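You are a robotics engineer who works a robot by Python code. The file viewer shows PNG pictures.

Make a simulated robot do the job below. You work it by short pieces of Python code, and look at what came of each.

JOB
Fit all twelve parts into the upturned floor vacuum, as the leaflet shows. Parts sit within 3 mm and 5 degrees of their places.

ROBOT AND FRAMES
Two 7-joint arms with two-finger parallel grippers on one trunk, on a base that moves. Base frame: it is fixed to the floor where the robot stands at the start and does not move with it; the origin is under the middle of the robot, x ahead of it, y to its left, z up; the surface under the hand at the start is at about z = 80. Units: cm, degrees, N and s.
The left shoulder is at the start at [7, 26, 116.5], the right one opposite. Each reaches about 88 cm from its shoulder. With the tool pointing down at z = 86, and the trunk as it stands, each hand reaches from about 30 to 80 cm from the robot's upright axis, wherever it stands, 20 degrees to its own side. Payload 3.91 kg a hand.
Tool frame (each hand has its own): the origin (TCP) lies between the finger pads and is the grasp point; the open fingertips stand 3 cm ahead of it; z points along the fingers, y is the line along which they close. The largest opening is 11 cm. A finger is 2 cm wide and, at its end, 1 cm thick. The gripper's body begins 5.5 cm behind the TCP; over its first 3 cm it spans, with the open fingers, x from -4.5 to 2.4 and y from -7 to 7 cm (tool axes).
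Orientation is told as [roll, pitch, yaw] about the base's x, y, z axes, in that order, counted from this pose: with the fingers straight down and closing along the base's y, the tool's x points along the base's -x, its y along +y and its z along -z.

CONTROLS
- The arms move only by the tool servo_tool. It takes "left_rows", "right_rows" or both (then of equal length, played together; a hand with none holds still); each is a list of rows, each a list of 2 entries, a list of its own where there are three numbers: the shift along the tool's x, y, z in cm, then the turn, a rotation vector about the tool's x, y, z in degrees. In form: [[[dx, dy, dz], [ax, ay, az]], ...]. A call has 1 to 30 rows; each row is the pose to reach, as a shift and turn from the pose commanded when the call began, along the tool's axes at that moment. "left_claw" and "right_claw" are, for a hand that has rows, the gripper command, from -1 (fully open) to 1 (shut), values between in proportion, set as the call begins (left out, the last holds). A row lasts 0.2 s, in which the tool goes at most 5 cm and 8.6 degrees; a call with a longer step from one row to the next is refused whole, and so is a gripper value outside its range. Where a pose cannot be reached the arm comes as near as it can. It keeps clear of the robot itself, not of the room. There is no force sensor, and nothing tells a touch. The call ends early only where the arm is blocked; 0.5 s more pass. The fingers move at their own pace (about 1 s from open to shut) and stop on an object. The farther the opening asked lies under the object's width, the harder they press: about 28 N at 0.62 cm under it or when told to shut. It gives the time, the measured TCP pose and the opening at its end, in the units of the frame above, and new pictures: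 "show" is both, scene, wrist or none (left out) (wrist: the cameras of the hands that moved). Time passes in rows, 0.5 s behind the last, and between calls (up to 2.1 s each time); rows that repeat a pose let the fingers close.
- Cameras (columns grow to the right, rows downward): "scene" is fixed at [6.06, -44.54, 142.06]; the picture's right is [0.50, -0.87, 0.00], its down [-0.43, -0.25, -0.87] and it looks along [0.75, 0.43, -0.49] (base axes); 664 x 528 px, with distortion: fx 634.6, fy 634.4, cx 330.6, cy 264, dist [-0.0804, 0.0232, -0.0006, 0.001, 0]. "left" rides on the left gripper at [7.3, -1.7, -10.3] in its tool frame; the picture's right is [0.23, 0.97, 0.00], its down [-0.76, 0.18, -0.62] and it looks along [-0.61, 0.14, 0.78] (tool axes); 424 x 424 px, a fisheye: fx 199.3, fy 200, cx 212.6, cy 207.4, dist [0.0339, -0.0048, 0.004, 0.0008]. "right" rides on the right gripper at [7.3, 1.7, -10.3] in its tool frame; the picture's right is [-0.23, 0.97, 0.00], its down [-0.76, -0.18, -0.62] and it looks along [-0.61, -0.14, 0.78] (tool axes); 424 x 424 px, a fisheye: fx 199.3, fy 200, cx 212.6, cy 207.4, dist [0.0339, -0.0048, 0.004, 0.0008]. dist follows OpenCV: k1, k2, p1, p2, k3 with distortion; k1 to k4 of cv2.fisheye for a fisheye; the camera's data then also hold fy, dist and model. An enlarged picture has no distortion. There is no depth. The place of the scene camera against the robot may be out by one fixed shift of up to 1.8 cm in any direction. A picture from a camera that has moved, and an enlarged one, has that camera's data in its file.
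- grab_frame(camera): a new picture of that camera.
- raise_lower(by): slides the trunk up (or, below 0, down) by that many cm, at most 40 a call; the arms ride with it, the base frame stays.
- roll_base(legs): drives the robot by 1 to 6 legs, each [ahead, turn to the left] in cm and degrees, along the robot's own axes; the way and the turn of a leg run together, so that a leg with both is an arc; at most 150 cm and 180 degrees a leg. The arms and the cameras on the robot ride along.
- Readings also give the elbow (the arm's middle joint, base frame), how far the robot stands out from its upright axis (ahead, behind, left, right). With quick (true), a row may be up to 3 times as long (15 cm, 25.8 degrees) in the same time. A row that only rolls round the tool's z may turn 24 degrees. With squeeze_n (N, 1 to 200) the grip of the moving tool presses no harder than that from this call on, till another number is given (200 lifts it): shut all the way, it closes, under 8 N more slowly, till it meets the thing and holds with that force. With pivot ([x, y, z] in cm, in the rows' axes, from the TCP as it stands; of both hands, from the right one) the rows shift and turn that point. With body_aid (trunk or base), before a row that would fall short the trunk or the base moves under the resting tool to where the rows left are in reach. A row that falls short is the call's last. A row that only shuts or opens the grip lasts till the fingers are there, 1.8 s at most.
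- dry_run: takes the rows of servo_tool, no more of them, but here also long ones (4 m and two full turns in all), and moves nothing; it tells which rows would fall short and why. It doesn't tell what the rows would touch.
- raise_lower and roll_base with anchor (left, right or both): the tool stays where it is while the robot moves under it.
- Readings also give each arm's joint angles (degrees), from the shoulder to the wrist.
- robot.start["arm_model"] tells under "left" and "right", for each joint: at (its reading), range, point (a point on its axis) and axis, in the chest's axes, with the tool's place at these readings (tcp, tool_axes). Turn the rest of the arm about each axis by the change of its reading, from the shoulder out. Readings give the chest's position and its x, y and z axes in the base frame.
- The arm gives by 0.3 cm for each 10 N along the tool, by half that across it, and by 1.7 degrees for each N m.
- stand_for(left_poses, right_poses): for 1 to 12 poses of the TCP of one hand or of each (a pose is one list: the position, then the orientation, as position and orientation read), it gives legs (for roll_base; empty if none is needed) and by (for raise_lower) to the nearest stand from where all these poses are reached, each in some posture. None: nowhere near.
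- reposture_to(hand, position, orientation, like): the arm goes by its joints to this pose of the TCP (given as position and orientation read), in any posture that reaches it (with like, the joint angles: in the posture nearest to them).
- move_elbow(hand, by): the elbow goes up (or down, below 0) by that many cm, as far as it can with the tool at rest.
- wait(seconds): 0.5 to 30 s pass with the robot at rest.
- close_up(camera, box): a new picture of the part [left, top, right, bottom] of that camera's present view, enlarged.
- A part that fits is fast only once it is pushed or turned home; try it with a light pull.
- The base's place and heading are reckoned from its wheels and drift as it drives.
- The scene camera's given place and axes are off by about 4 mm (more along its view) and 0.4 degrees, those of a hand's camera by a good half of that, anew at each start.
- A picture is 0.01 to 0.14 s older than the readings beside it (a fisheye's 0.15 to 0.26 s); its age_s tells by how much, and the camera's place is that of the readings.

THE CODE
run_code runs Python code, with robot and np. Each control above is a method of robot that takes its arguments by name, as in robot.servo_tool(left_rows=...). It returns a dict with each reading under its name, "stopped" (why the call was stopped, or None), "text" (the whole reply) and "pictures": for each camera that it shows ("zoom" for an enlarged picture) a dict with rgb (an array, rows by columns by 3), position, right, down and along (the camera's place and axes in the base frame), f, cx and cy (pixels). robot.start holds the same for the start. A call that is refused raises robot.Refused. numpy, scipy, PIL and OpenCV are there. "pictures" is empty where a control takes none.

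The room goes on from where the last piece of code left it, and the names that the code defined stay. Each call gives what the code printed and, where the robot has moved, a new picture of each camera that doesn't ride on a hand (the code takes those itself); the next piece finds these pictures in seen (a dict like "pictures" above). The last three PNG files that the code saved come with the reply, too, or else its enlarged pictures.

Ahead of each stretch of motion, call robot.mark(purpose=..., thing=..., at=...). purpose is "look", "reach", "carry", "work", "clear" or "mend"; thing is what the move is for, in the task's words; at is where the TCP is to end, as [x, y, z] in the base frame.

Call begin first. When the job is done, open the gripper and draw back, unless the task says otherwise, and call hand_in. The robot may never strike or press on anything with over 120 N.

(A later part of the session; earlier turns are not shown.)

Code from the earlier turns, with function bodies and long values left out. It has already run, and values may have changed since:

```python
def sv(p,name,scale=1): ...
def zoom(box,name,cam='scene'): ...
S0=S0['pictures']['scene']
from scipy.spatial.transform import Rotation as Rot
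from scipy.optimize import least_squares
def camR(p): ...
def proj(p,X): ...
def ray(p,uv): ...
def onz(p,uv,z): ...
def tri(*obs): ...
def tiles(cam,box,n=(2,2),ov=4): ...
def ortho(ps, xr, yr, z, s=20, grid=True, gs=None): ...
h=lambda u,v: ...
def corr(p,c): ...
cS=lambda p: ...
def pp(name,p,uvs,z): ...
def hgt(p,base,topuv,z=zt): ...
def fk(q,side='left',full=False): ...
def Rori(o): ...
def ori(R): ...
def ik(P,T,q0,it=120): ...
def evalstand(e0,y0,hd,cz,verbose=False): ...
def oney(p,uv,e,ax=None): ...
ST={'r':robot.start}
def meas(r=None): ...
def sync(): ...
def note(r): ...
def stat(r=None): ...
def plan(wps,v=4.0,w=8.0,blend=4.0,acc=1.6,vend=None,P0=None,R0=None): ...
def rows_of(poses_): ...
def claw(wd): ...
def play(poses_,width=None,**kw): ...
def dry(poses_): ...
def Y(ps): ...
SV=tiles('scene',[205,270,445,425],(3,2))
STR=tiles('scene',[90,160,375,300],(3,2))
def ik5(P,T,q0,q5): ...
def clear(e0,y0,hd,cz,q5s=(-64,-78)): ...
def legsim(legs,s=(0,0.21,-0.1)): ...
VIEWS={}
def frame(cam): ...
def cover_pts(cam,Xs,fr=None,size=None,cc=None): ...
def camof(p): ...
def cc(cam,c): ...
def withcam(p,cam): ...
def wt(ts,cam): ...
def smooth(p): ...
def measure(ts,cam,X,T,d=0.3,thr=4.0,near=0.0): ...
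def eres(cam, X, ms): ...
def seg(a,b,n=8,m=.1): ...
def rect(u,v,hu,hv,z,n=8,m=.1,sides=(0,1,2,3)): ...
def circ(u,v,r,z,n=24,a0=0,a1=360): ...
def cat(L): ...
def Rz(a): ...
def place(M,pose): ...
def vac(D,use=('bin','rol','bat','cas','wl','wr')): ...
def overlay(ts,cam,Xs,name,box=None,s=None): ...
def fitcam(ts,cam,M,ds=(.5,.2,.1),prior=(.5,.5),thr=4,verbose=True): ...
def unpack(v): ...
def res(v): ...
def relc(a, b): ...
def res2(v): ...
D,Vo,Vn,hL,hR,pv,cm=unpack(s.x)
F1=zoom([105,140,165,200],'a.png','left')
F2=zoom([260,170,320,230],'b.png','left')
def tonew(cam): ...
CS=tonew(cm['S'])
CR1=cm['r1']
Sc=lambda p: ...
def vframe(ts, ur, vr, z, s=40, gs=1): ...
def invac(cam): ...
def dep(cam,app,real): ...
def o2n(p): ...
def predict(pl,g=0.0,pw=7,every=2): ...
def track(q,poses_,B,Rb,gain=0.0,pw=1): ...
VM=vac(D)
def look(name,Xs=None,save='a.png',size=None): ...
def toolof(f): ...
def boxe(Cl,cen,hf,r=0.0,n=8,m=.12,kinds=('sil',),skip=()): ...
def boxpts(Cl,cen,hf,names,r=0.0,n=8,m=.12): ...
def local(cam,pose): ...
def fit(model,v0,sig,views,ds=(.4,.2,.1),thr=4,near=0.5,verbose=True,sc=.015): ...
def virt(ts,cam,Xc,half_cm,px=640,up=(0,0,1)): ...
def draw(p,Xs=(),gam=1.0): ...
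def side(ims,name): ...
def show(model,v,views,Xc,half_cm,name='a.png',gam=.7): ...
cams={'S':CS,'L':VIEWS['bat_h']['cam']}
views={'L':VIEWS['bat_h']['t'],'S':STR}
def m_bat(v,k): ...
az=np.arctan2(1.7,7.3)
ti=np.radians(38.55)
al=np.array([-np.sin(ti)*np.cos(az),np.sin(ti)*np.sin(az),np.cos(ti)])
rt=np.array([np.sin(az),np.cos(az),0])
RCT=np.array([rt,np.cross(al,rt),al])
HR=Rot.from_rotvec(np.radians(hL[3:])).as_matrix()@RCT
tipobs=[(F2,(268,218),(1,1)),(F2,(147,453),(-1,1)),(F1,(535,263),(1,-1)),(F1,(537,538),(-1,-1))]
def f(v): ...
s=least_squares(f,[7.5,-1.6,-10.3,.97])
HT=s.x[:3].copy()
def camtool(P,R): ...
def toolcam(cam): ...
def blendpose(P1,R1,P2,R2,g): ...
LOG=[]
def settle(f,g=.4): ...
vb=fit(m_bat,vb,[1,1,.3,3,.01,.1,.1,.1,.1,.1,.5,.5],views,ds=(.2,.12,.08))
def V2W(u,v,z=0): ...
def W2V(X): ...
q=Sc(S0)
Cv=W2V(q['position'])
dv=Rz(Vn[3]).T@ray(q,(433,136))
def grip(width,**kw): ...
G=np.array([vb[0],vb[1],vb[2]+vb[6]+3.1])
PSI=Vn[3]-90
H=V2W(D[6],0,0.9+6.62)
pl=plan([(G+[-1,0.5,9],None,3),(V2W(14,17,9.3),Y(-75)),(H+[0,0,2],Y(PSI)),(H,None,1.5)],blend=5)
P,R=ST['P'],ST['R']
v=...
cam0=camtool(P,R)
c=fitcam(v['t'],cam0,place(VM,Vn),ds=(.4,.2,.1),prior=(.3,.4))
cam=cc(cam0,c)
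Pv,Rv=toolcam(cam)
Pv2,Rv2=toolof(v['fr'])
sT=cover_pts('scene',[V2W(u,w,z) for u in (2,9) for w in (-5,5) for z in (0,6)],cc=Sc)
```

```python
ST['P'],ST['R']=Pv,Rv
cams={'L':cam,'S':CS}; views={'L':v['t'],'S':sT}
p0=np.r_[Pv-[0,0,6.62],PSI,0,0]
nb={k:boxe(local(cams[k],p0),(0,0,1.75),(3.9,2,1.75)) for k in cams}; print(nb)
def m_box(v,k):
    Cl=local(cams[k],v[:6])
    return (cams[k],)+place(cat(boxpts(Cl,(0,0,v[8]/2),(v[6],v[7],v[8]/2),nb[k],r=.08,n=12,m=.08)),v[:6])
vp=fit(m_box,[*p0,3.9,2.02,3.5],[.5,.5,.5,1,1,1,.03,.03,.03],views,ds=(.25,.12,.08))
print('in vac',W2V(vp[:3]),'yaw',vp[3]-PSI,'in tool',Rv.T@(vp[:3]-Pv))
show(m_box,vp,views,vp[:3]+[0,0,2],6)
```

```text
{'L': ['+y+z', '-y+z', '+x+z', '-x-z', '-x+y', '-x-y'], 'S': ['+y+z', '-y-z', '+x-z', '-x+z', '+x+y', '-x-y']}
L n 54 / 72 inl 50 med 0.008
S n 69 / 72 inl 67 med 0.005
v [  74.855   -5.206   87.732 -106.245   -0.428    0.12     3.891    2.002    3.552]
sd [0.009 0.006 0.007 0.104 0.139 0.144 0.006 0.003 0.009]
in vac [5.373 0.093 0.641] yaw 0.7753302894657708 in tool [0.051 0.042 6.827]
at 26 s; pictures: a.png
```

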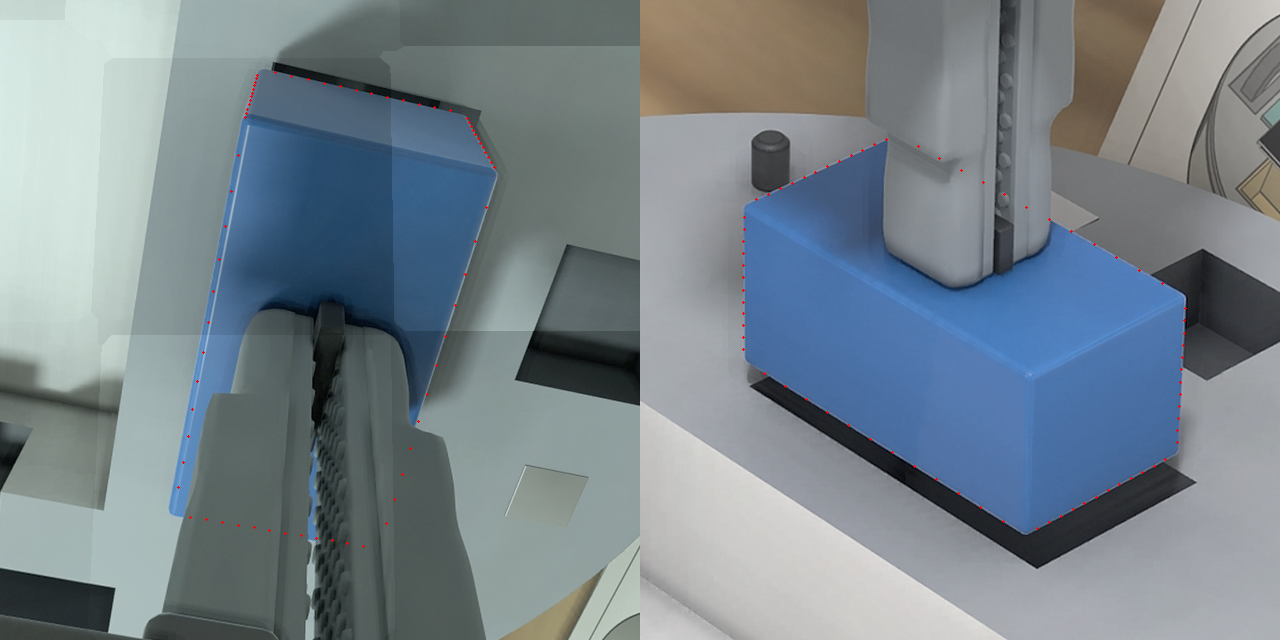

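```python
def Rp(pose):
    R=Rz(pose[3])
    return R@Rot.from_euler('xy',pose[4:6],degrees=True).as_matrix() if len(pose)>4 else R
def hold_from(pose):
    """remember the part's pose in the tool"""
    ST['hp']=ST['R'].T@(pose[:3]-ST['P']); ST['hR']=ST['R'].T@Rp(pose)
def tool_for(X,yaw):
    R=Rz(yaw)@ST['hR'].T; return np.array(X)-R@ST['hp'],R
def partnow():
    Rw=ST['R']@ST['hR']; e=Rot.from_matrix(Rw).as_euler('xyz',degrees=True); return np.r_[ST['P']+ST['R']@ST['hp'],e[2],e[0],e[1]]
def locate(name,extra=(),use=None,box=((-13,14),(-14,14)),adopt=True,save=None,model=None,ds=(.4,.2,.1)):
    P,R=ST['P'],ST['R']
    v=look(name,[V2W(u,w) for u in np.linspace(*box[0],4) for w in np.linspace(*box[1],4)]+list(extra),size=(75,75),save=save)
    M=model if model is not None else (VM if use is None else vac(D,use))
    cam0=camtool(P,R); c=fitcam(v['t'],cam0,place(M,Vn),ds=ds,prior=(.3,.4)); cam=cc(cam0,c); v['cam']=cam
    Pv,Rv=toolcam(cam); print('vision-cmd',Pv-P,np.degrees(Rot.from_matrix(Rv@R.T).as_rotvec()))
    v['tool']=(Pv,Rv)
    if adopt: ST['P'],ST['R']=Pv,Rv
    return v
def stiles(X,r=6,zs=(0,5)): return cover_pts('scene',[np.array(X)+[a,b,z] for a in(-r,r) for b in(-r,r) for z in zs],cc=Sc)
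hold_from(vp)
play(plan([tool_for(V2W(D[6],0,0.2),PSI)],v=1.0)); stat()
v=locate('bat_p2',box=((-13,14),(-8,14)))
sT=stiles(V2W(D[6],0),5); cams={'L':v['cam'],'S':CS}; views={'L':v['t'],'S':sT}
vp=fit(m_box,[*partnow(),3.9,2.0,3.53],[.5,.5,.5,1,1,1,.02,.02,.02],views,ds=(.15,.08))
print('in vac',W2V(vp[:3]),'yaw',vp[3]-PSI)
show(m_box,vp,views,vp[:3]+[0,0,2],6)
```

```text
t 26.1 pos [75.13, -5.41, 93.99] ori [0.7, 0.0, -107.8] w 0.38 stopped None
   q [98.5, 33.2, -115.3, 93.7, -69.3, 5.1, 115.3] elbow [86.29, 14.01, 128.68] chest [32.07, 39.05, 125.06] base [32.06, 38.99, -73.1]
   meas-cmd [ 0.156 -0.046 -0.128] [ 0.111 -0.387  0.033]
n 145 of 192 med 0.0045 c [-0.178  0.17  -0.209 -0.388 -0.187  0.278]
vision-cmd [-0.132  0.078  0.217] [ 0.388 -0.004  0.335]
L n 57 / 72 inl 57 med 0.006
S n 42 / 72 inl 41 med 0.004
v [  74.913   -5.314   87.386 -106.673   -0.257    0.765    3.959    2.009    3.556]
sd [0.009 0.006 0.007 0.079 0.152 0.142 0.006 0.003 0.01 ]
in vac [5.459 0.007 0.295] yaw 0.34774908128315474
at 26 s; pictures: scene, a.png
```

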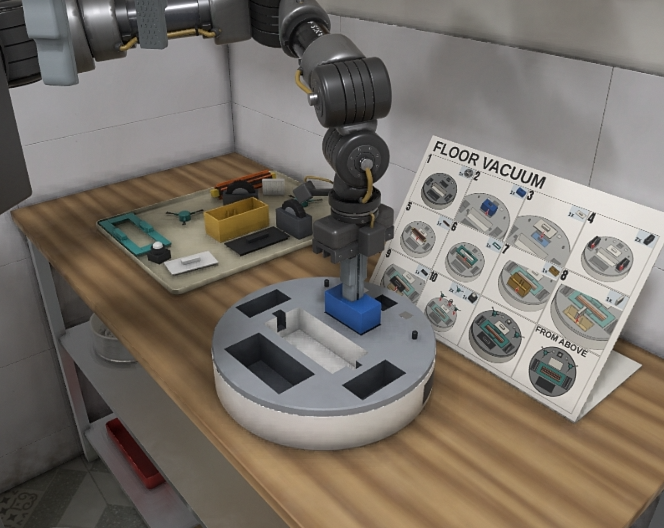

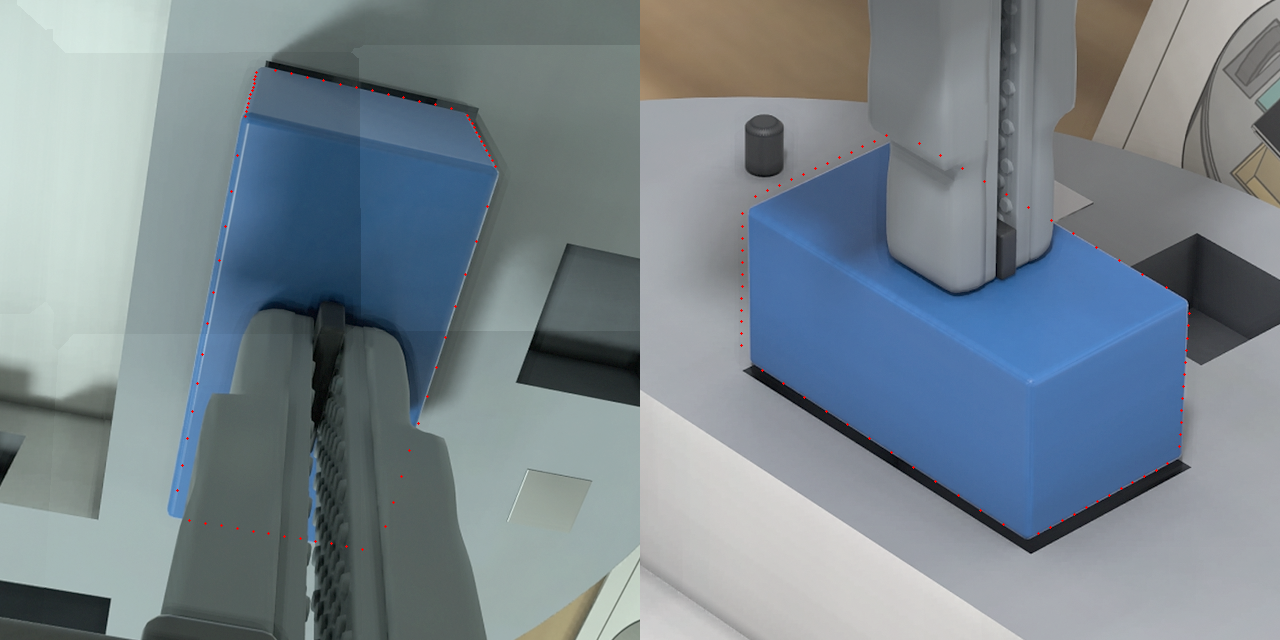

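```python
Pc_,Rc_=VIEWS['bat_p2']['cmd']; ST['P'],ST['R']=Pc_.copy(),Rc_.copy()
v=locate('bat_p3',box=((-13,14),(-8,14)))
print([ (p['position']-v['fr']['position']).round(2).tolist() for p in v['t'][::5]], v['fr']['position'], VIEWS['bat_p2']['fr']['position'],[p['position'] for p in VIEWS['bat_p2']['t'][::4]])
sT=stiles(V2W(D[6],0),5); cams={'L':v['cam'],'S':CS}; views={'L':v['t'],'S':sT}
vp=fit(m_box,[*partnow(),3.9,2.0,3.53],[.5,.5,.5,1,1,1,.02,.02,.02],views,ds=(.2,.12,.08))
print('in vac',W2V(vp[:3]),'yaw',vp[3]-PSI,'in tool',ST['R'].T@(vp[:3]-ST['P']))
show(m_box,vp,views,vp[:3]+[0,0,2],6)
```

```text
n 144 of 192 med 0.0044 c [-0.178  0.169 -0.21  -0.384 -0.188  0.279]
vision-cmd [-0.132  0.079  0.217] [ 0.384 -0.004  0.337]
[[0.0, 0.0, 0.0], [0.0, 0.0, 0.0], [0.0, 0.0, 0.0], [0.0, 0.0, 0.0]] [ 75.53   2.16 104.34] [ 75.53   2.16 104.34] [array([ 75.53,   2.16, 104.34]), array([ 75.53,   2.16, 104.34]), array([ 75.53,   2.16, 104.34]), array([ 75.53,   2.16, 104.34]), array([ 75.53,   2.16, 104.34])]
L n 57 / 72 inl 50 med 0.009
S n 55 / 72 inl 45 med 0.005
v [  74.933   -5.344   87.3   -106.433   -0.137   -0.333    3.925    2.023    3.525]
sd [0.009 0.006 0.009 0.088 0.141 0.186 0.007 0.004 0.013]
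in vac [ 5.488 -0.016  0.209] yaw 0.587111320926752 in tool [-0.047  0.073  7.035]
at 26 s; pictures: a.png
```

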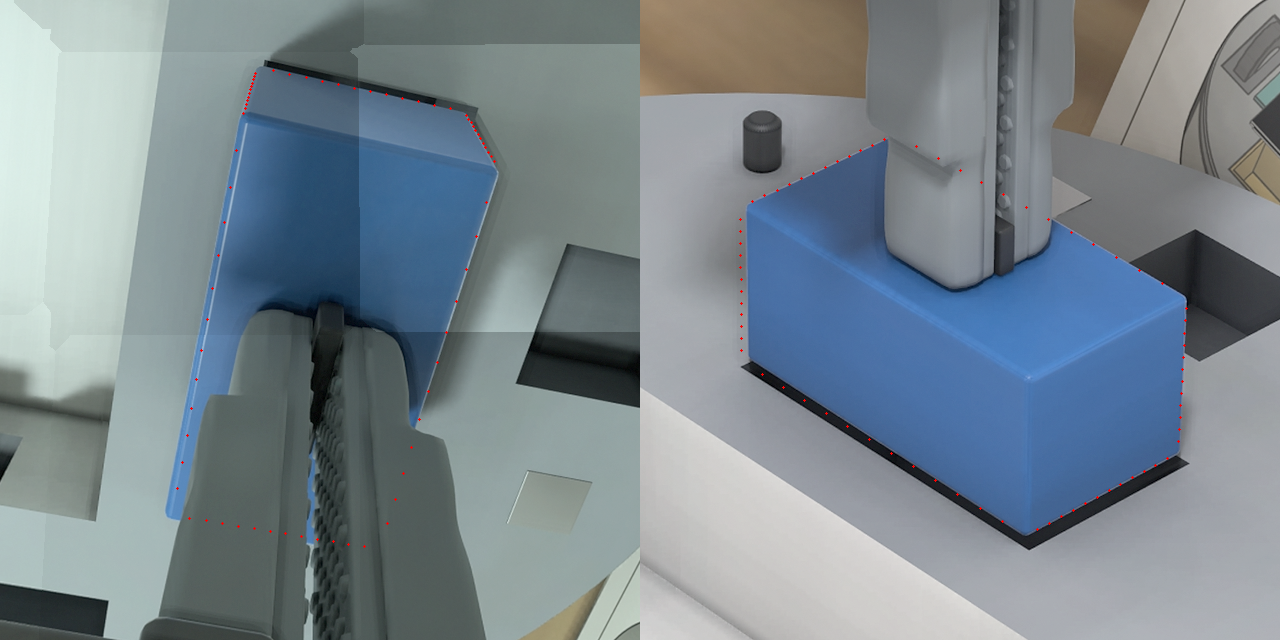

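```python
vs=fit(m_box,[*vp[:6],3.9,2.0,3.53],[.5,.5,.5,1,.3,.3,.005,.005,.005],{'S':sT},ds=(.25,.12,.08))
print('in vac',W2V(vs[:3]),'yaw',vs[3]-PSI)
show(m_box,vs,{'S':sT},vp[:3]+[0,0,2],6)
print(v['fr']['age_s'],sT[0]['age_s'])
fR=frame('right'); rT=cover_pts('right',[V2W(u,w,z) for u in (0,10) for w in (-6,6) for z in (0,4)],fR,cc=lambda p:withcam(p,CR1))
draw(virt(rT,CR1,vp[:3],7),[place(VM,Vn)[0]],gam=.7).save('b.png')
```

```text
S n 66 / 72 inl 66 med 0.005
v [  74.885   -5.442   87.394 -107.518    0.391   -0.137    3.897    2.       3.533]
sd [0.094 0.054 0.071 0.173 0.169 0.153 0.005 0.004 0.005]
in vac [ 5.47  -0.124  0.303] yaw -0.49760775067360896
0.237 0.056
at 26 s; pictures: a.png, b.png
```

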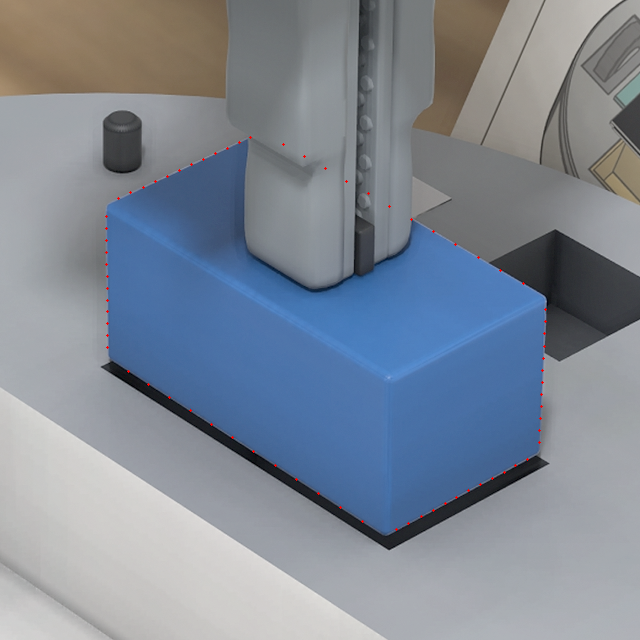

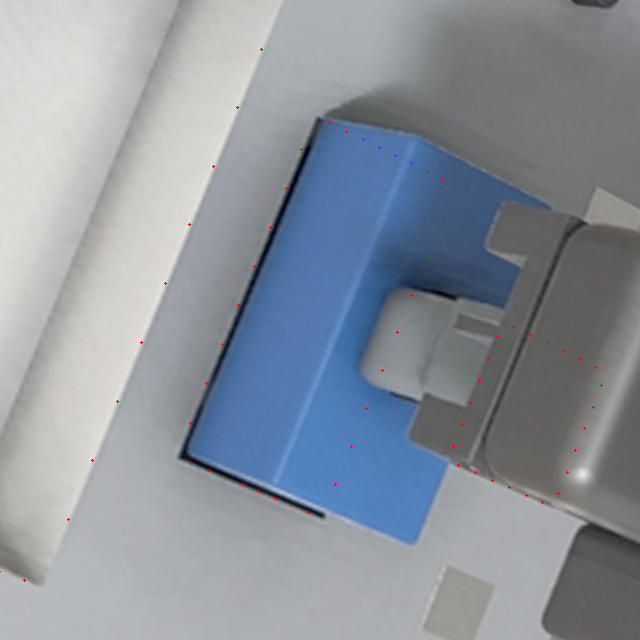

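```python
ST['P'],ST['R']=Pc_.copy(),Rc_.copy()
note(robot.wait(seconds=0.5)); stat()
v=locate('bat_p4',box=((-13,14),(-8,14)))
sT=stiles(V2W(D[6],0),5); cams={'L':v['cam'],'S':CS}; views={'L':v['t'],'S':sT}
vp=fit(m_box,[*partnow(),3.9,2.0,3.53],[.5,.5,.5,1,1,1,.02,.02,.02],views,ds=(.2,.12,.08))
print('in vac',W2V(vp[:3]),'yaw',vp[3]-PSI,'in tool',ST['R'].T@(vp[:3]-ST['P']),'tool ori',ori(ST['R']))
show(m_box,vp,views,vp[:3]+[0,0,2],6)
```

```text
t 26.6 pos [75.1, -5.43, 93.99] ori [0.7, 0.0, -107.8] w 0.38 stopped None
   q [98.5, 33.2, -115.3, 93.7, -69.3, 5.1, 115.4] elbow [85.78, 13.55, 128.62] chest [32.08, 39.06, 125.06] base [32.06, 38.99, -73.1]
   meas-cmd [ 0.126 -0.066 -0.128] [ 0.111 -0.387  0.033]
n 154 of 192 med 0.0049 c [-0.154  0.005  0.041 -0.085 -0.452 -0.173]
vision-cmd [-0.052 -0.01  -0.042] [ 0.046 -0.467  0.148]
L n 58 / 72 inl 45 med 0.007
S n 66 / 72 inl 65 med 0.003
v [  75.042   -5.362   87.252 -107.309    0.492    0.081    3.895    2.007    3.55 ]
sd [0.008 0.006 0.007 0.107 0.145 0.132 0.005 0.003 0.009]
in vac [ 5.598 -0.001  0.161] yaw -0.28829226712460354 in tool [0.053 0.016 6.826] tool ori [   0.796   -0.038 -107.686]
at 27 s; pictures: scene, a.png
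```

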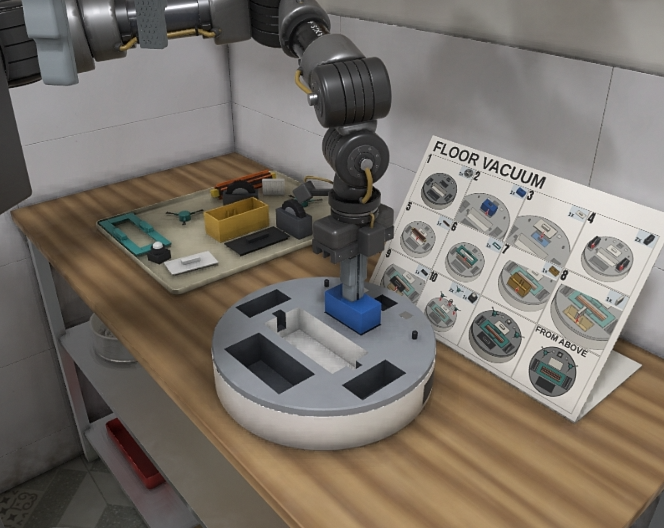

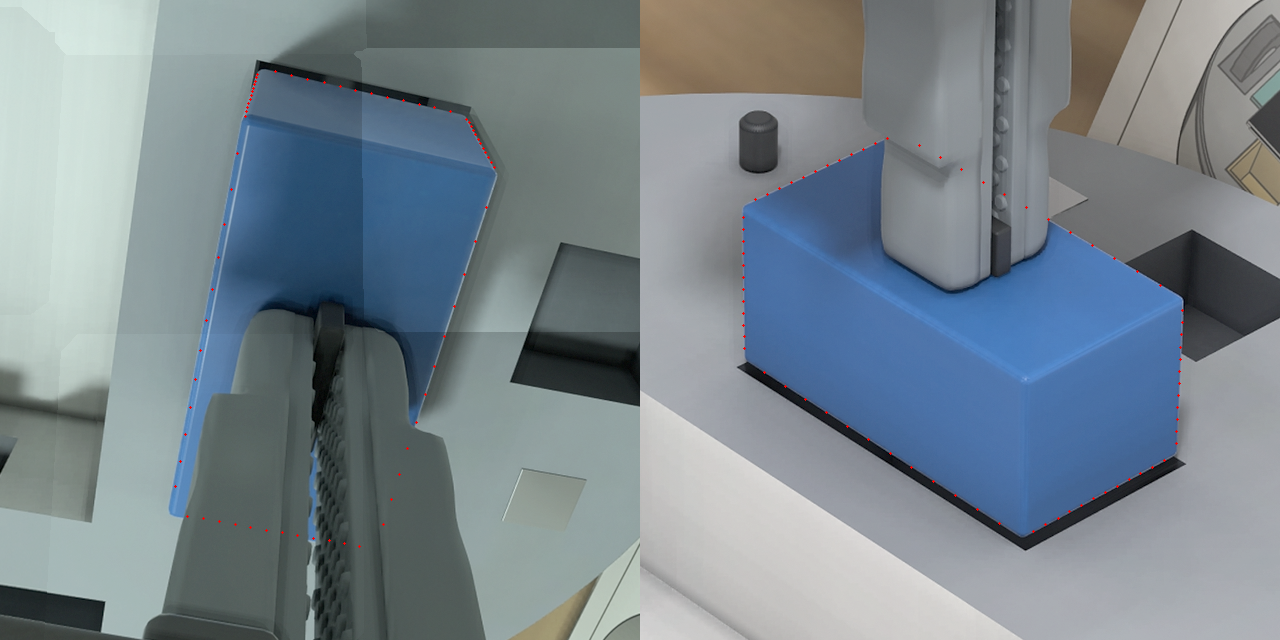

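```python
def tail(pl,n=2): return pl+[pl[-1]]*n
hold_from(vp)
a=tool_for(V2W(D[6],0,-0.1),PSI); a=(a[0],blendpose(*a,ST['P'],ST['R'],.4)[1]); a=(V2W(D[6],0,-0.1)-a[1]@ST['hp'],a[1])
pl=plan([(a[0],a[1],.4),(a[0]-[0,0,.6],None,.6),(a[0]-[0,0,4.2],None,1.4),(a[0]-[0,0,5.05],None,.4)],blend=.1)
print(len(pl))
play(tail(pl)); stat()
v=locate('bat_in',box=((-13,14),(-8,14)),adopt=False)
Pv,Rv=v['tool']; print('battery bottom by hand',W2V(Pv+Rv@ST['hp']),'cmd',W2V(partnow()[:3]))
sT=stiles(V2W(D[6],0),5,(-2,3))
side([draw(virt(v['t'],v['cam'],V2W(D[6],0,0),6),[place(VM,Vn)[0]],gam=.7),draw(virt(sT,CS,V2W(D[6],0,0),6),[place(VM,Vn)[0]],gam=.7)],'b.png')
```

```text
7
t 28.5 pos [75.19, -5.61, 89.08] ori [0.1, 0.0, -107.7] w 0.38 stopped None
   q [92.5, 32.4, -115.9, 89.1, -65.4, 2.5, 112.3] elbow [85.73, 12.9, 125.1] chest [32.06, 39.24, 125.18] base [32.06, 38.99, -73.1]
   meas-cmd [ 0.213 -0.225  0.314] [ 0.206  0.356 -0.188]
n 127 of 192 med 0.0048 c [ 0.195  0.307 -0.213 -0.209  0.422  0.184]
vision-cmd [ 0.091 -0.077  0.332] [ 0.243  0.427 -0.118]
battery bottom by hand [ 5.671 -0.034 -4.819] cmd [ 5.619  0.    -5.15 ]
at 29 s; pictures: scene, b.png
```

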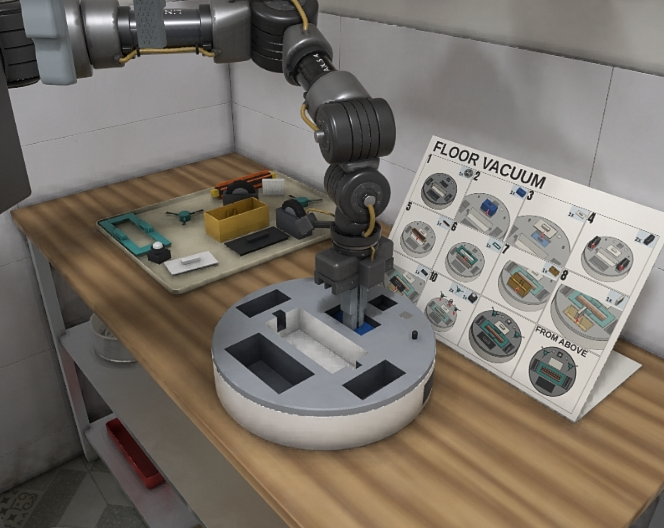

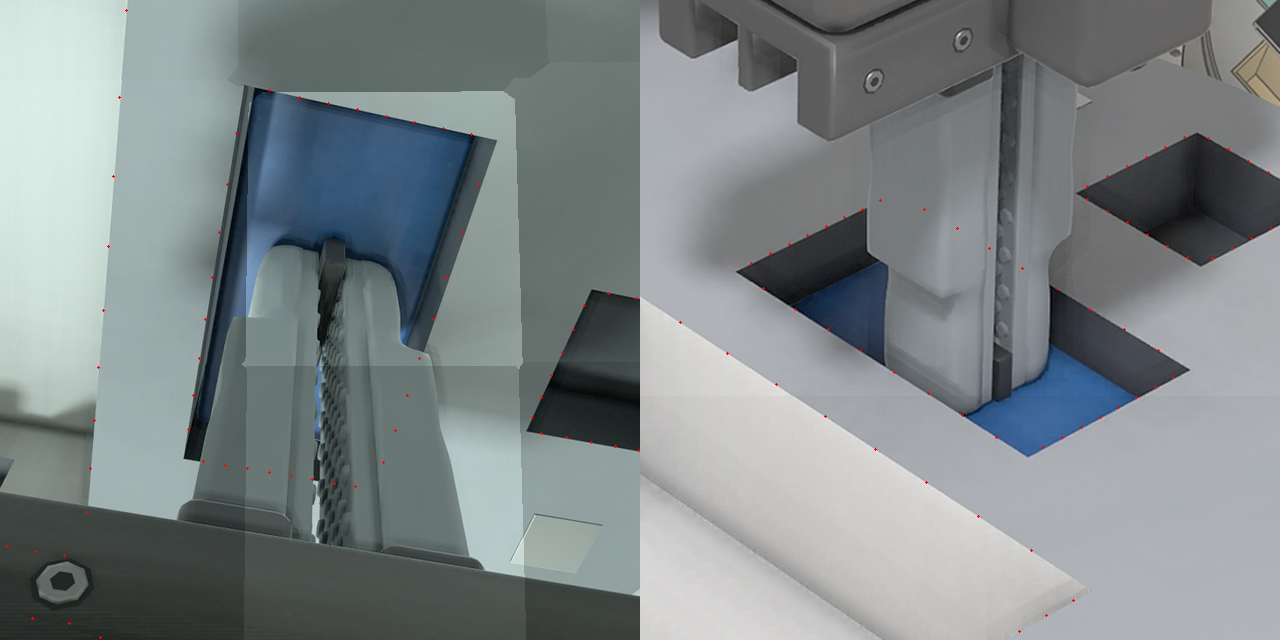

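```python
robot.mark(purpose='work',thing='battery',at=(ST['P']+[0,0,.58]).tolist())
play(tail(plan([(ST['P']+[0,0,.58],None)],v=.4))); stat()
v=locate('bat_pull',box=((-13,14),(-8,14)),adopt=False)
Pv,Rv=v['tool']; print('battery bottom by hand',W2V(Pv+Rv@ST['hp']),'cmd',W2V(partnow()[:3]))
sT2=stiles(V2W(D[6],0),5,(-2,3))
side([draw(virt(sT,CS,V2W(D[6],0,0),5),[],gam=.7),draw(virt(sT2,CS,V2W(D[6],0,0),5),[],gam=.7)],'b.png')
```

```text
t 29.4 pos [75.15, -5.56, 89.33] ori [0.1, -0.1, -107.8] w 0.38 stopped None
   q [92.8, 32.6, -115.7, 89.8, -65.7, 2.4, 112.6] elbow [85.8, 13.16, 125.21] chest [32.09, 39.19, 125.17] base [32.06, 38.98, -73.1]
   meas-cmd [ 0.173 -0.175 -0.016] [ 0.111  0.386 -0.288]
n 126 of 192 med 0.0049 c [ 0.182  0.03   0.08  -0.242  0.463  0.111]
vision-cmd [ 0.075 -0.036 -0.074] [ 0.276  0.411 -0.2  ]
battery bottom by hand [ 5.645  0.005 -4.645] cmd [ 5.619  0.    -4.57 ]
at 29 s; pictures: scene, b.png
```

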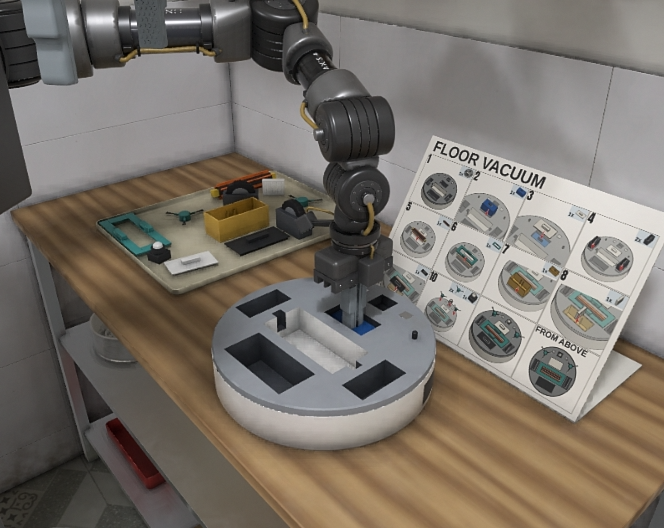

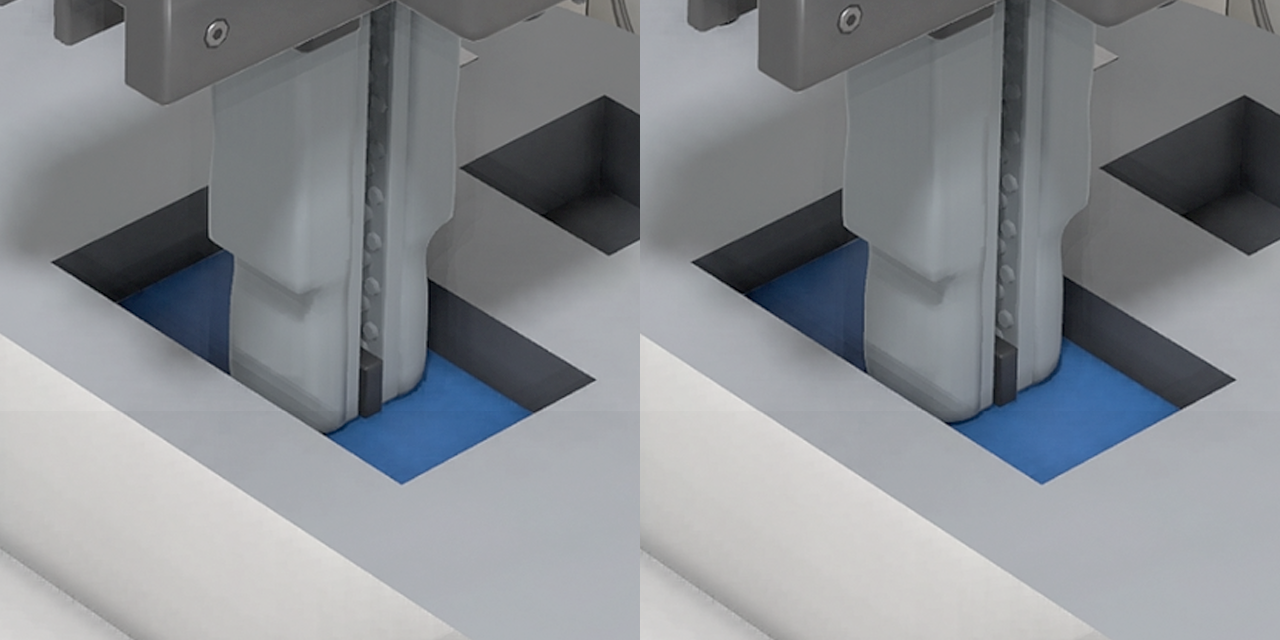

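```python
robot.mark(purpose='work',thing='battery',at=(ST['P']-[0,0,.25]).tolist())
play(tail(plan([(ST['P']-[0,0,.25+.95],None)],v=.45))); stat()
v=locate('bat_push2',box=((-13,14),(-8,14)),adopt=False,ds=(.9,.4,.2,.1))
Pv,Rv=v['tool']; print('battery bottom by hand',W2V(Pv+Rv@ST['hp']),'cmd',W2V(partnow()[:3]))
sT3=stiles(V2W(D[6],0),5,(-2,3))
side([draw(virt(sT,CS,V2W(D[6],0,0),5),[],gam=.7),draw(virt(sT3,CS,V2W(D[6],0,0),5),[],gam=.7)],'b.png')
```

```text
t 30.5 pos [75.15, -5.54, 89.05] ori [0.1, -0.1, -107.7] w 0.38 stopped None
   q [92.3, 32.3, -115.7, 88.8, -65.6, 2.3, 112.1] elbow [85.7, 13.17, 125.16] chest [31.86, 39.35, 125.21] base [32.06, 38.99, -73.1]
   meas-cmd [ 0.173 -0.155  0.904] [ 0.111  0.386 -0.188]
n 126 of 192 med 0.0046 c [ 0.145  0.654 -0.72  -0.151  0.258  0.053]
vision-cmd [ 0.078 -0.041  0.952] [ 0.169  0.222 -0.118]
battery bottom by hand [ 5.674 -0.005 -4.819] cmd [ 5.619  0.    -5.77 ]
at 31 s; pictures: scene, b.png
```

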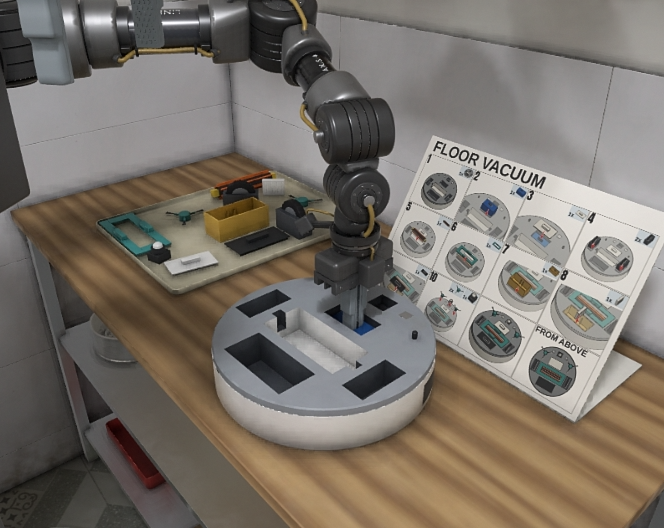

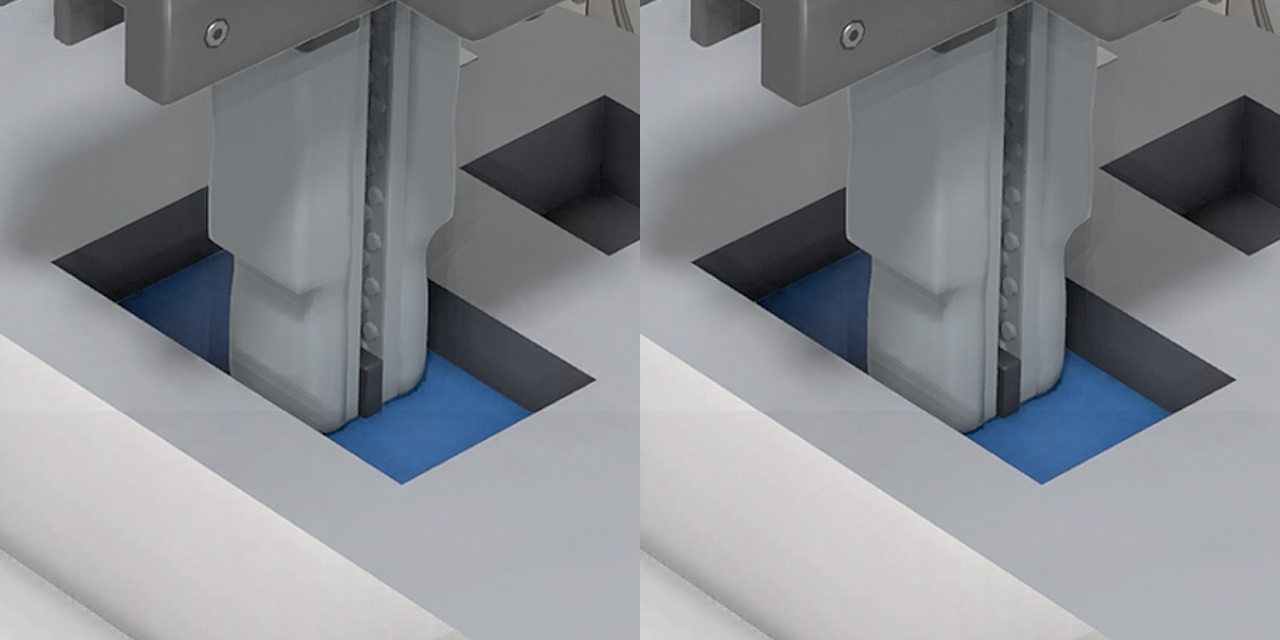

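```python
play(tail(plan([(ST['P']+[0,0,.95+.25],None)],v=.6))); stat()
v=locate('bat_pull2',box=((-13,14),(-8,14)),adopt=False)
Pv,Rv=v['tool']; print('battery bottom by hand',W2V(Pv+Rv@ST['hp']),'cmd',W2V(partnow()[:3]))
sT4=stiles(V2W(D[6],0),5,(-2,3))
side([draw(virt(sT3,CS,V2W(D[6],0,0),5),[],gam=.7),draw(virt(sT4,CS,V2W(D[6],0,0),5),[],gam=.7)],'b.png')
```

```text
t 31.7 pos [75.15, -5.65, 89.29] ori [0.1, -0.1, -107.8] w 0.38 stopped None
   q [92.7, 32.6, -115.3, 89.6, -66.1, 2.4, 112.4] elbow [85.96, 12.99, 125.23] chest [32.06, 39.09, 125.07] base [32.06, 38.98, -73.1]
   meas-cmd [ 0.173 -0.265 -0.056] [ 0.111  0.386 -0.288]
n 127 of 192 med 0.0064 c [ 0.215  0.09   0.081 -0.261  0.492  0.218]
vision-cmd [ 0.098 -0.082 -0.04 ] [ 0.302  0.498 -0.135]
battery bottom by hand [ 5.669 -0.033 -4.61 ] cmd [ 5.619  0.    -4.57 ]
at 32 s; pictures: scene, b.png
```

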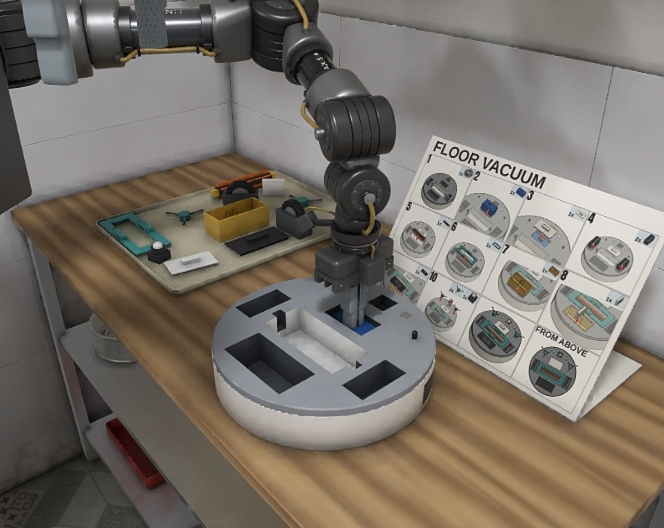

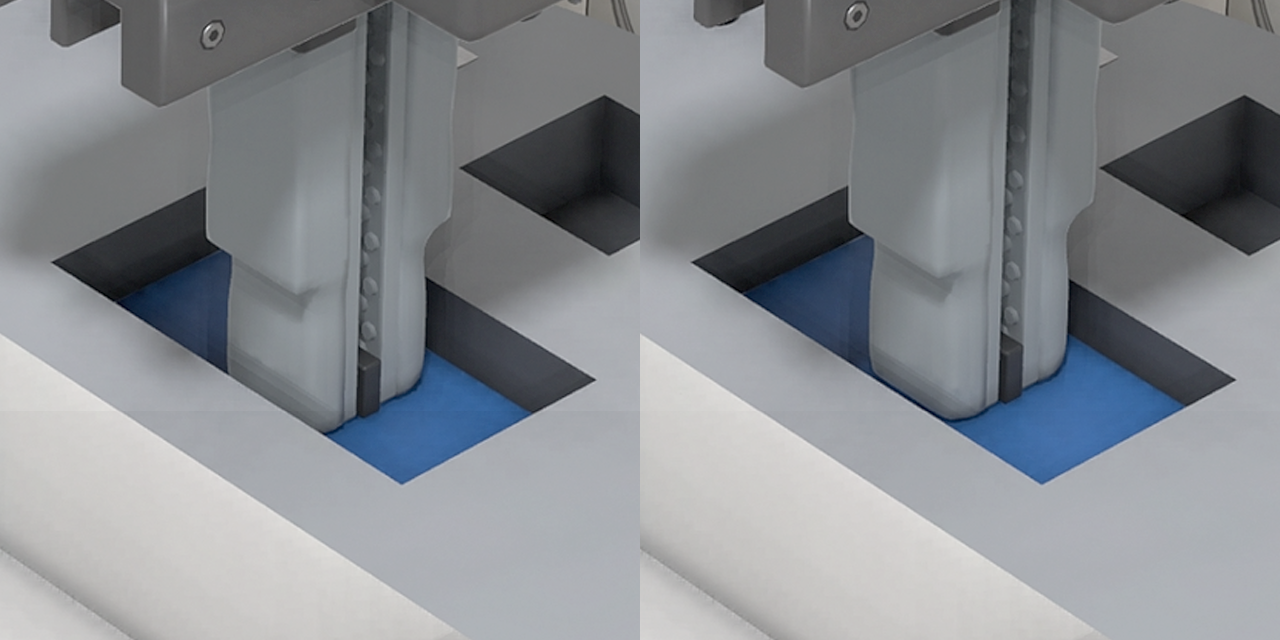

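```python
# scene camera for the tray: small turn so that the battery's old place fits, vacuum kept
nbS=boxe(local(CS,vb[:4]),(0,0,1.75),(3.9,2,1.75))
Mb=place(cat(boxpts(local(CS,vb[:4]),(0,0,1.76),(3.9,2.02,1.76),nbS,r=.08)),vb[:4])
msb=measure(STR,cc(CS,np.r_[vb[10:12],0,0,0,0]),*Mb,d=.1); Mv=place(VM,Vn); msv=measure(SV,CS,*Mv,d=.1)
s=least_squares(lambda c:np.r_[eres(cc(CS,c),Mb[0],msb)/.05,eres(cc(CS,c),Mv[0],msv)/.015,c/[1,1,1,.5,.5,.5]],np.zeros(6),loss='soft_l1'); print(s.x,np.median(np.abs(eres(cc(CS,s.x),Mb[0],msb))),np.median(np.abs(eres(cc(CS,s.x),Mv[0],msv))))
CT=cc(CS,np.r_[0.25,0,0,0,0,0]); ZT=80.25
ortho(wt(STR,CT),(74,94),(24,46),ZT+.6,s=40,gs=1).save('a.png')
draw(virt(STR,CT,[83.2,34.5,81],6.5,900),gam=.8).save('b.png')
```

```text
[-0.249  0.03  -0.019 -0.021 -0.159  0.02 ] 0.1521125118792641 0.006708759805766379
at 32 s; pictures: a.png, b.png
```

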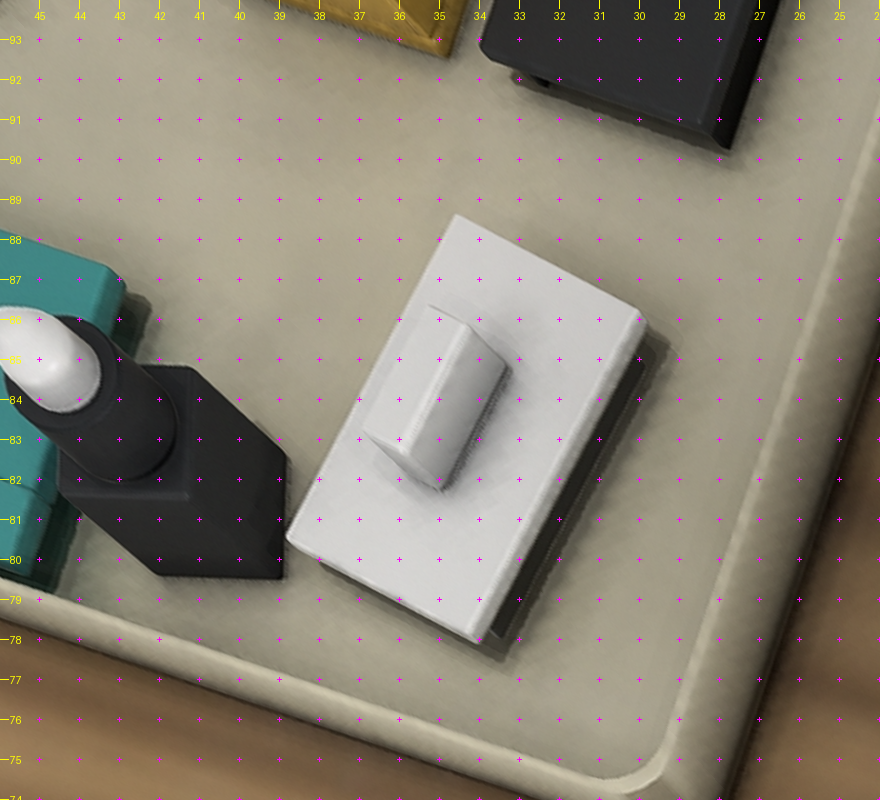

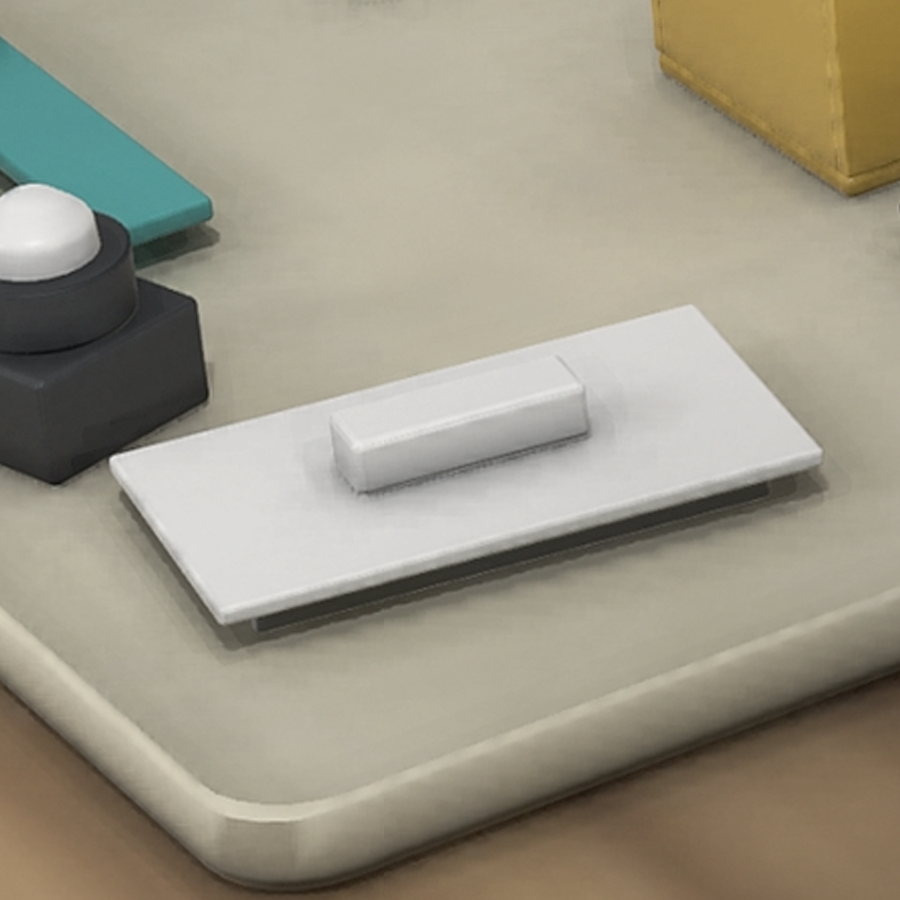

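```python
robot.mark(purpose='carry',thing='battery',at=(ST['P']-[0,0,.25]).tolist())
play(plan([(ST['P']-[0,0,.25],None)],v=.5))
robot.mark(purpose='clear',thing='battery',at=(ST['P']+[0,0,4]).tolist())
grip(1.5); stat()
Hc=np.array([83.0,34.1,89.5])
pl=plan([(ST['P']+[0,0,5],None,2.5),(V2W(3,19,6.5),Y(-65)),(Hc,Y(-28.3))],blend=3.5)
predict(pl,every=3); dry(pl)
```

```text
t 33.2 pos [75.16, -5.49, 89.09] ori [0.1, 0.0, -107.6] w 1.45 stopped None
   q [92.4, 32.6, -115.3, 89.3, -65.9, 2.1, 112.4] elbow [85.77, 13.14, 124.99] chest [32.05, 39.1, 125.08] base [32.06, 38.99, -73.1]
   meas-cmd [ 0.183 -0.105 -0.006] [ 0.206  0.356 -0.088]
0 [75. -5. 90.] [  94.   33. -115.   91.  -67.    2.  114.] elb ex 77.3 z 125.9 clr 14.7 e 0.00
3 [76.  1. 94.] [  97.   42. -112.  108.  -72.   -0.  134.] elb ex 79.5 z 127.8 clr 11.8 e 0.00
6 [78. 12. 94.] [  98.   57. -113.  127.  -74.   -7.  163.] elb ex 81.1 z 126.9 clr 11.8 e 0.00
9 [80. 23. 92.] [ 113.   73. -140.  138.  -65.  -15.  172.] elb ex 79.7 z 127.9 clr 11.7 e 0.91
12 [83. 33. 90.] [ 62.  96. -94. 141. -66. -22. 172.] elb ex 73.6 z 125.3 clr 17.6 e 0.66
13 [83. 34. 90.] [ 35.  98. -72. 141. -59. -23. 172.] elb ex 73.8 z 127.5 clr 16.0 e 0.42
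14 rows: left hand would fall short: row 10, 11, 12, 13, 14 (row 10: joint 3, 7 at its end (1 is at the shoulder); short by 4.0 cm and 7.0 degrees; another posture of the arm reaches the last pose; with body_aid the robot looks for a place from which the rows are in reach)
at 33 s; pictures: scene
```

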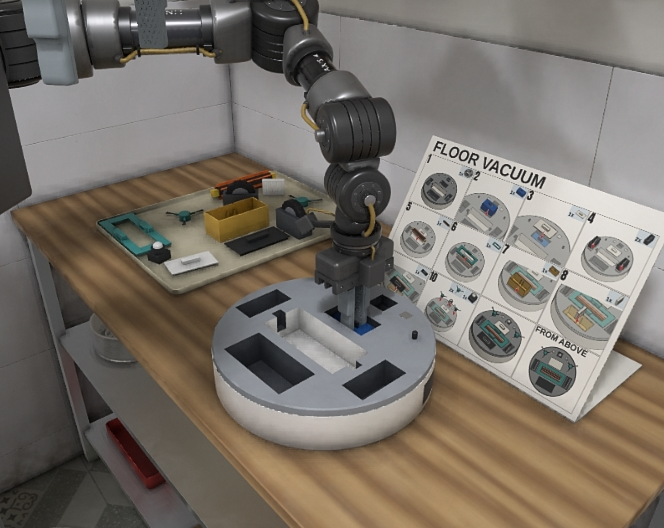

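```python
pl=plan([(ST['P']+[0,0,5],None,2.5),(V2W(6,19,6),Y(-160)),(Hc,Y(-208.3))],blend=3.5)
pl2=plan([(Hc-[0,0,5.3],None)],P0=Hc,R0=Y(-208.3))
predict(pl+pl2,every=2); dry(pl+pl2)
```

```text
0 [75. -5. 90.] [  94.   33. -115.   91.  -67.    2.  114.] elb ex 77.3 z 125.9 clr 14.7 e 0.00
2 [76. -3. 94.] [  98.   37. -115.   98.  -70.    3.  110.] elb ex 78.3 z 128.5 clr 12.0 e 0.00
4 [78.  2. 94.] [ 100.   45. -117.  109.  -69.    0.   96.] elb ex 79.9 z 128.8 clr 10.8 e 0.00
6 [79.  8. 93.] [ 102.   53. -120.  118.  -69.   -3.   80.] elb ex 80.8 z 128.7 clr 10.4 e 0.00
8 [81. 14. 93.] [ 103.   61. -122.  126.  -69.   -7.   63.] elb ex 81.0 z 128.1 clr 10.8 e 0.00
10 [82. 20. 92.] [ 103.   71. -125.  134.  -70.  -13.   45.] elb ex 80.2 z 126.6 clr 12.5 e 0.00
12 [82. 28. 91.] [ 103.   84. -128.  140.  -72.  -18.   22.] elb ex 77.6 z 124.7 clr 15.6 e 0.00
14 [83. 33. 90.] [ 102.   96. -129.  142.  -74.  -21.    0.] elb ex 73.3 z 122.8 clr 19.6 e 0.00
16 [83. 34. 89.] [ 102.   98. -130.  141.  -72.  -23.   -5.] elb ex 72.7 z 122.6 clr 20.2 e 0.00
18 [83. 34. 85.] [  98.   94. -139.  136.  -59.  -28.  -11.] elb ex 74.0 z 122.7 clr 19.3 e 0.00
19 [83. 34. 84.] [  98.   93. -141.  135.  -56.  -29.  -12.] elb ex 74.3 z 122.7 clr 19.0 e 0.00
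20 rows: every row is in reach
at 33 s; pictures: scene
```

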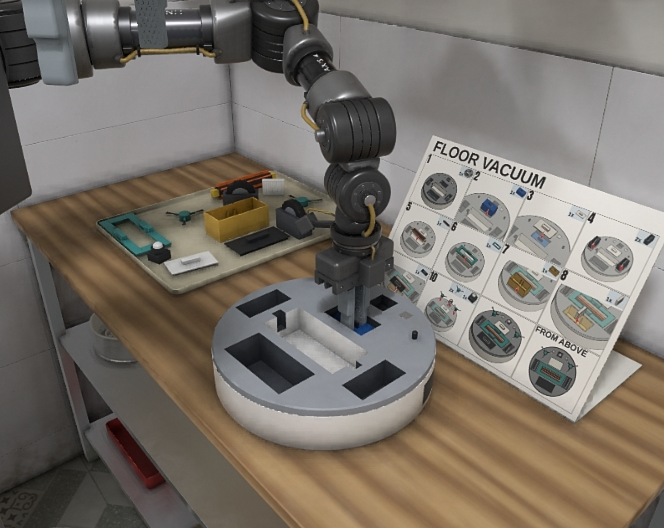

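```python
Hc=np.array([83.0,34.1,88.5])
robot.mark(purpose='reach',thing='battery cover',at=[83.0,34.1,84.2])
pl=plan([(ST['P']+[0,0,5],None,2.5),(V2W(6,19,6),Y(-160)),(Hc,Y(-208.3))],blend=3.5)
play(tail(pl,1),width=1.9); stat()
v=look('cov_h',[(x,y,80.5) for x in (72,90,108) for y in (22,40,62)],size=(75,75)); print(len(v['t']))
settle(v['fr'],.5); v['cam']=camtool(ST['P'],ST['R'])
ortho(wt(v['t'],v['cam']),(72,110),(20,64),ZT+.8,s=22,gs=2).save('b.png')
```

```text
t 36.9 pos [83.32, 33.94, 88.62] ori [-0.1, -0.2, 151.5] w 1.95 stopped None
   q [94.1, 96.8, -125.3, 139.6, -68.9, -23.5, -6.8] elbow [94.76, 52.8, 123.36] chest [32.12, 39.14, 125.36] base [32.06, 38.98, -73.1]
   meas-cmd [ 0.32 -0.16  0.12] [ 0.183  0.128 -0.2  ]
20
est-cmd [ 0.295 -0.136  0.041] [ 0.125  0.184 -0.203]
at 37 s; pictures: scene, a.png, b.png
```

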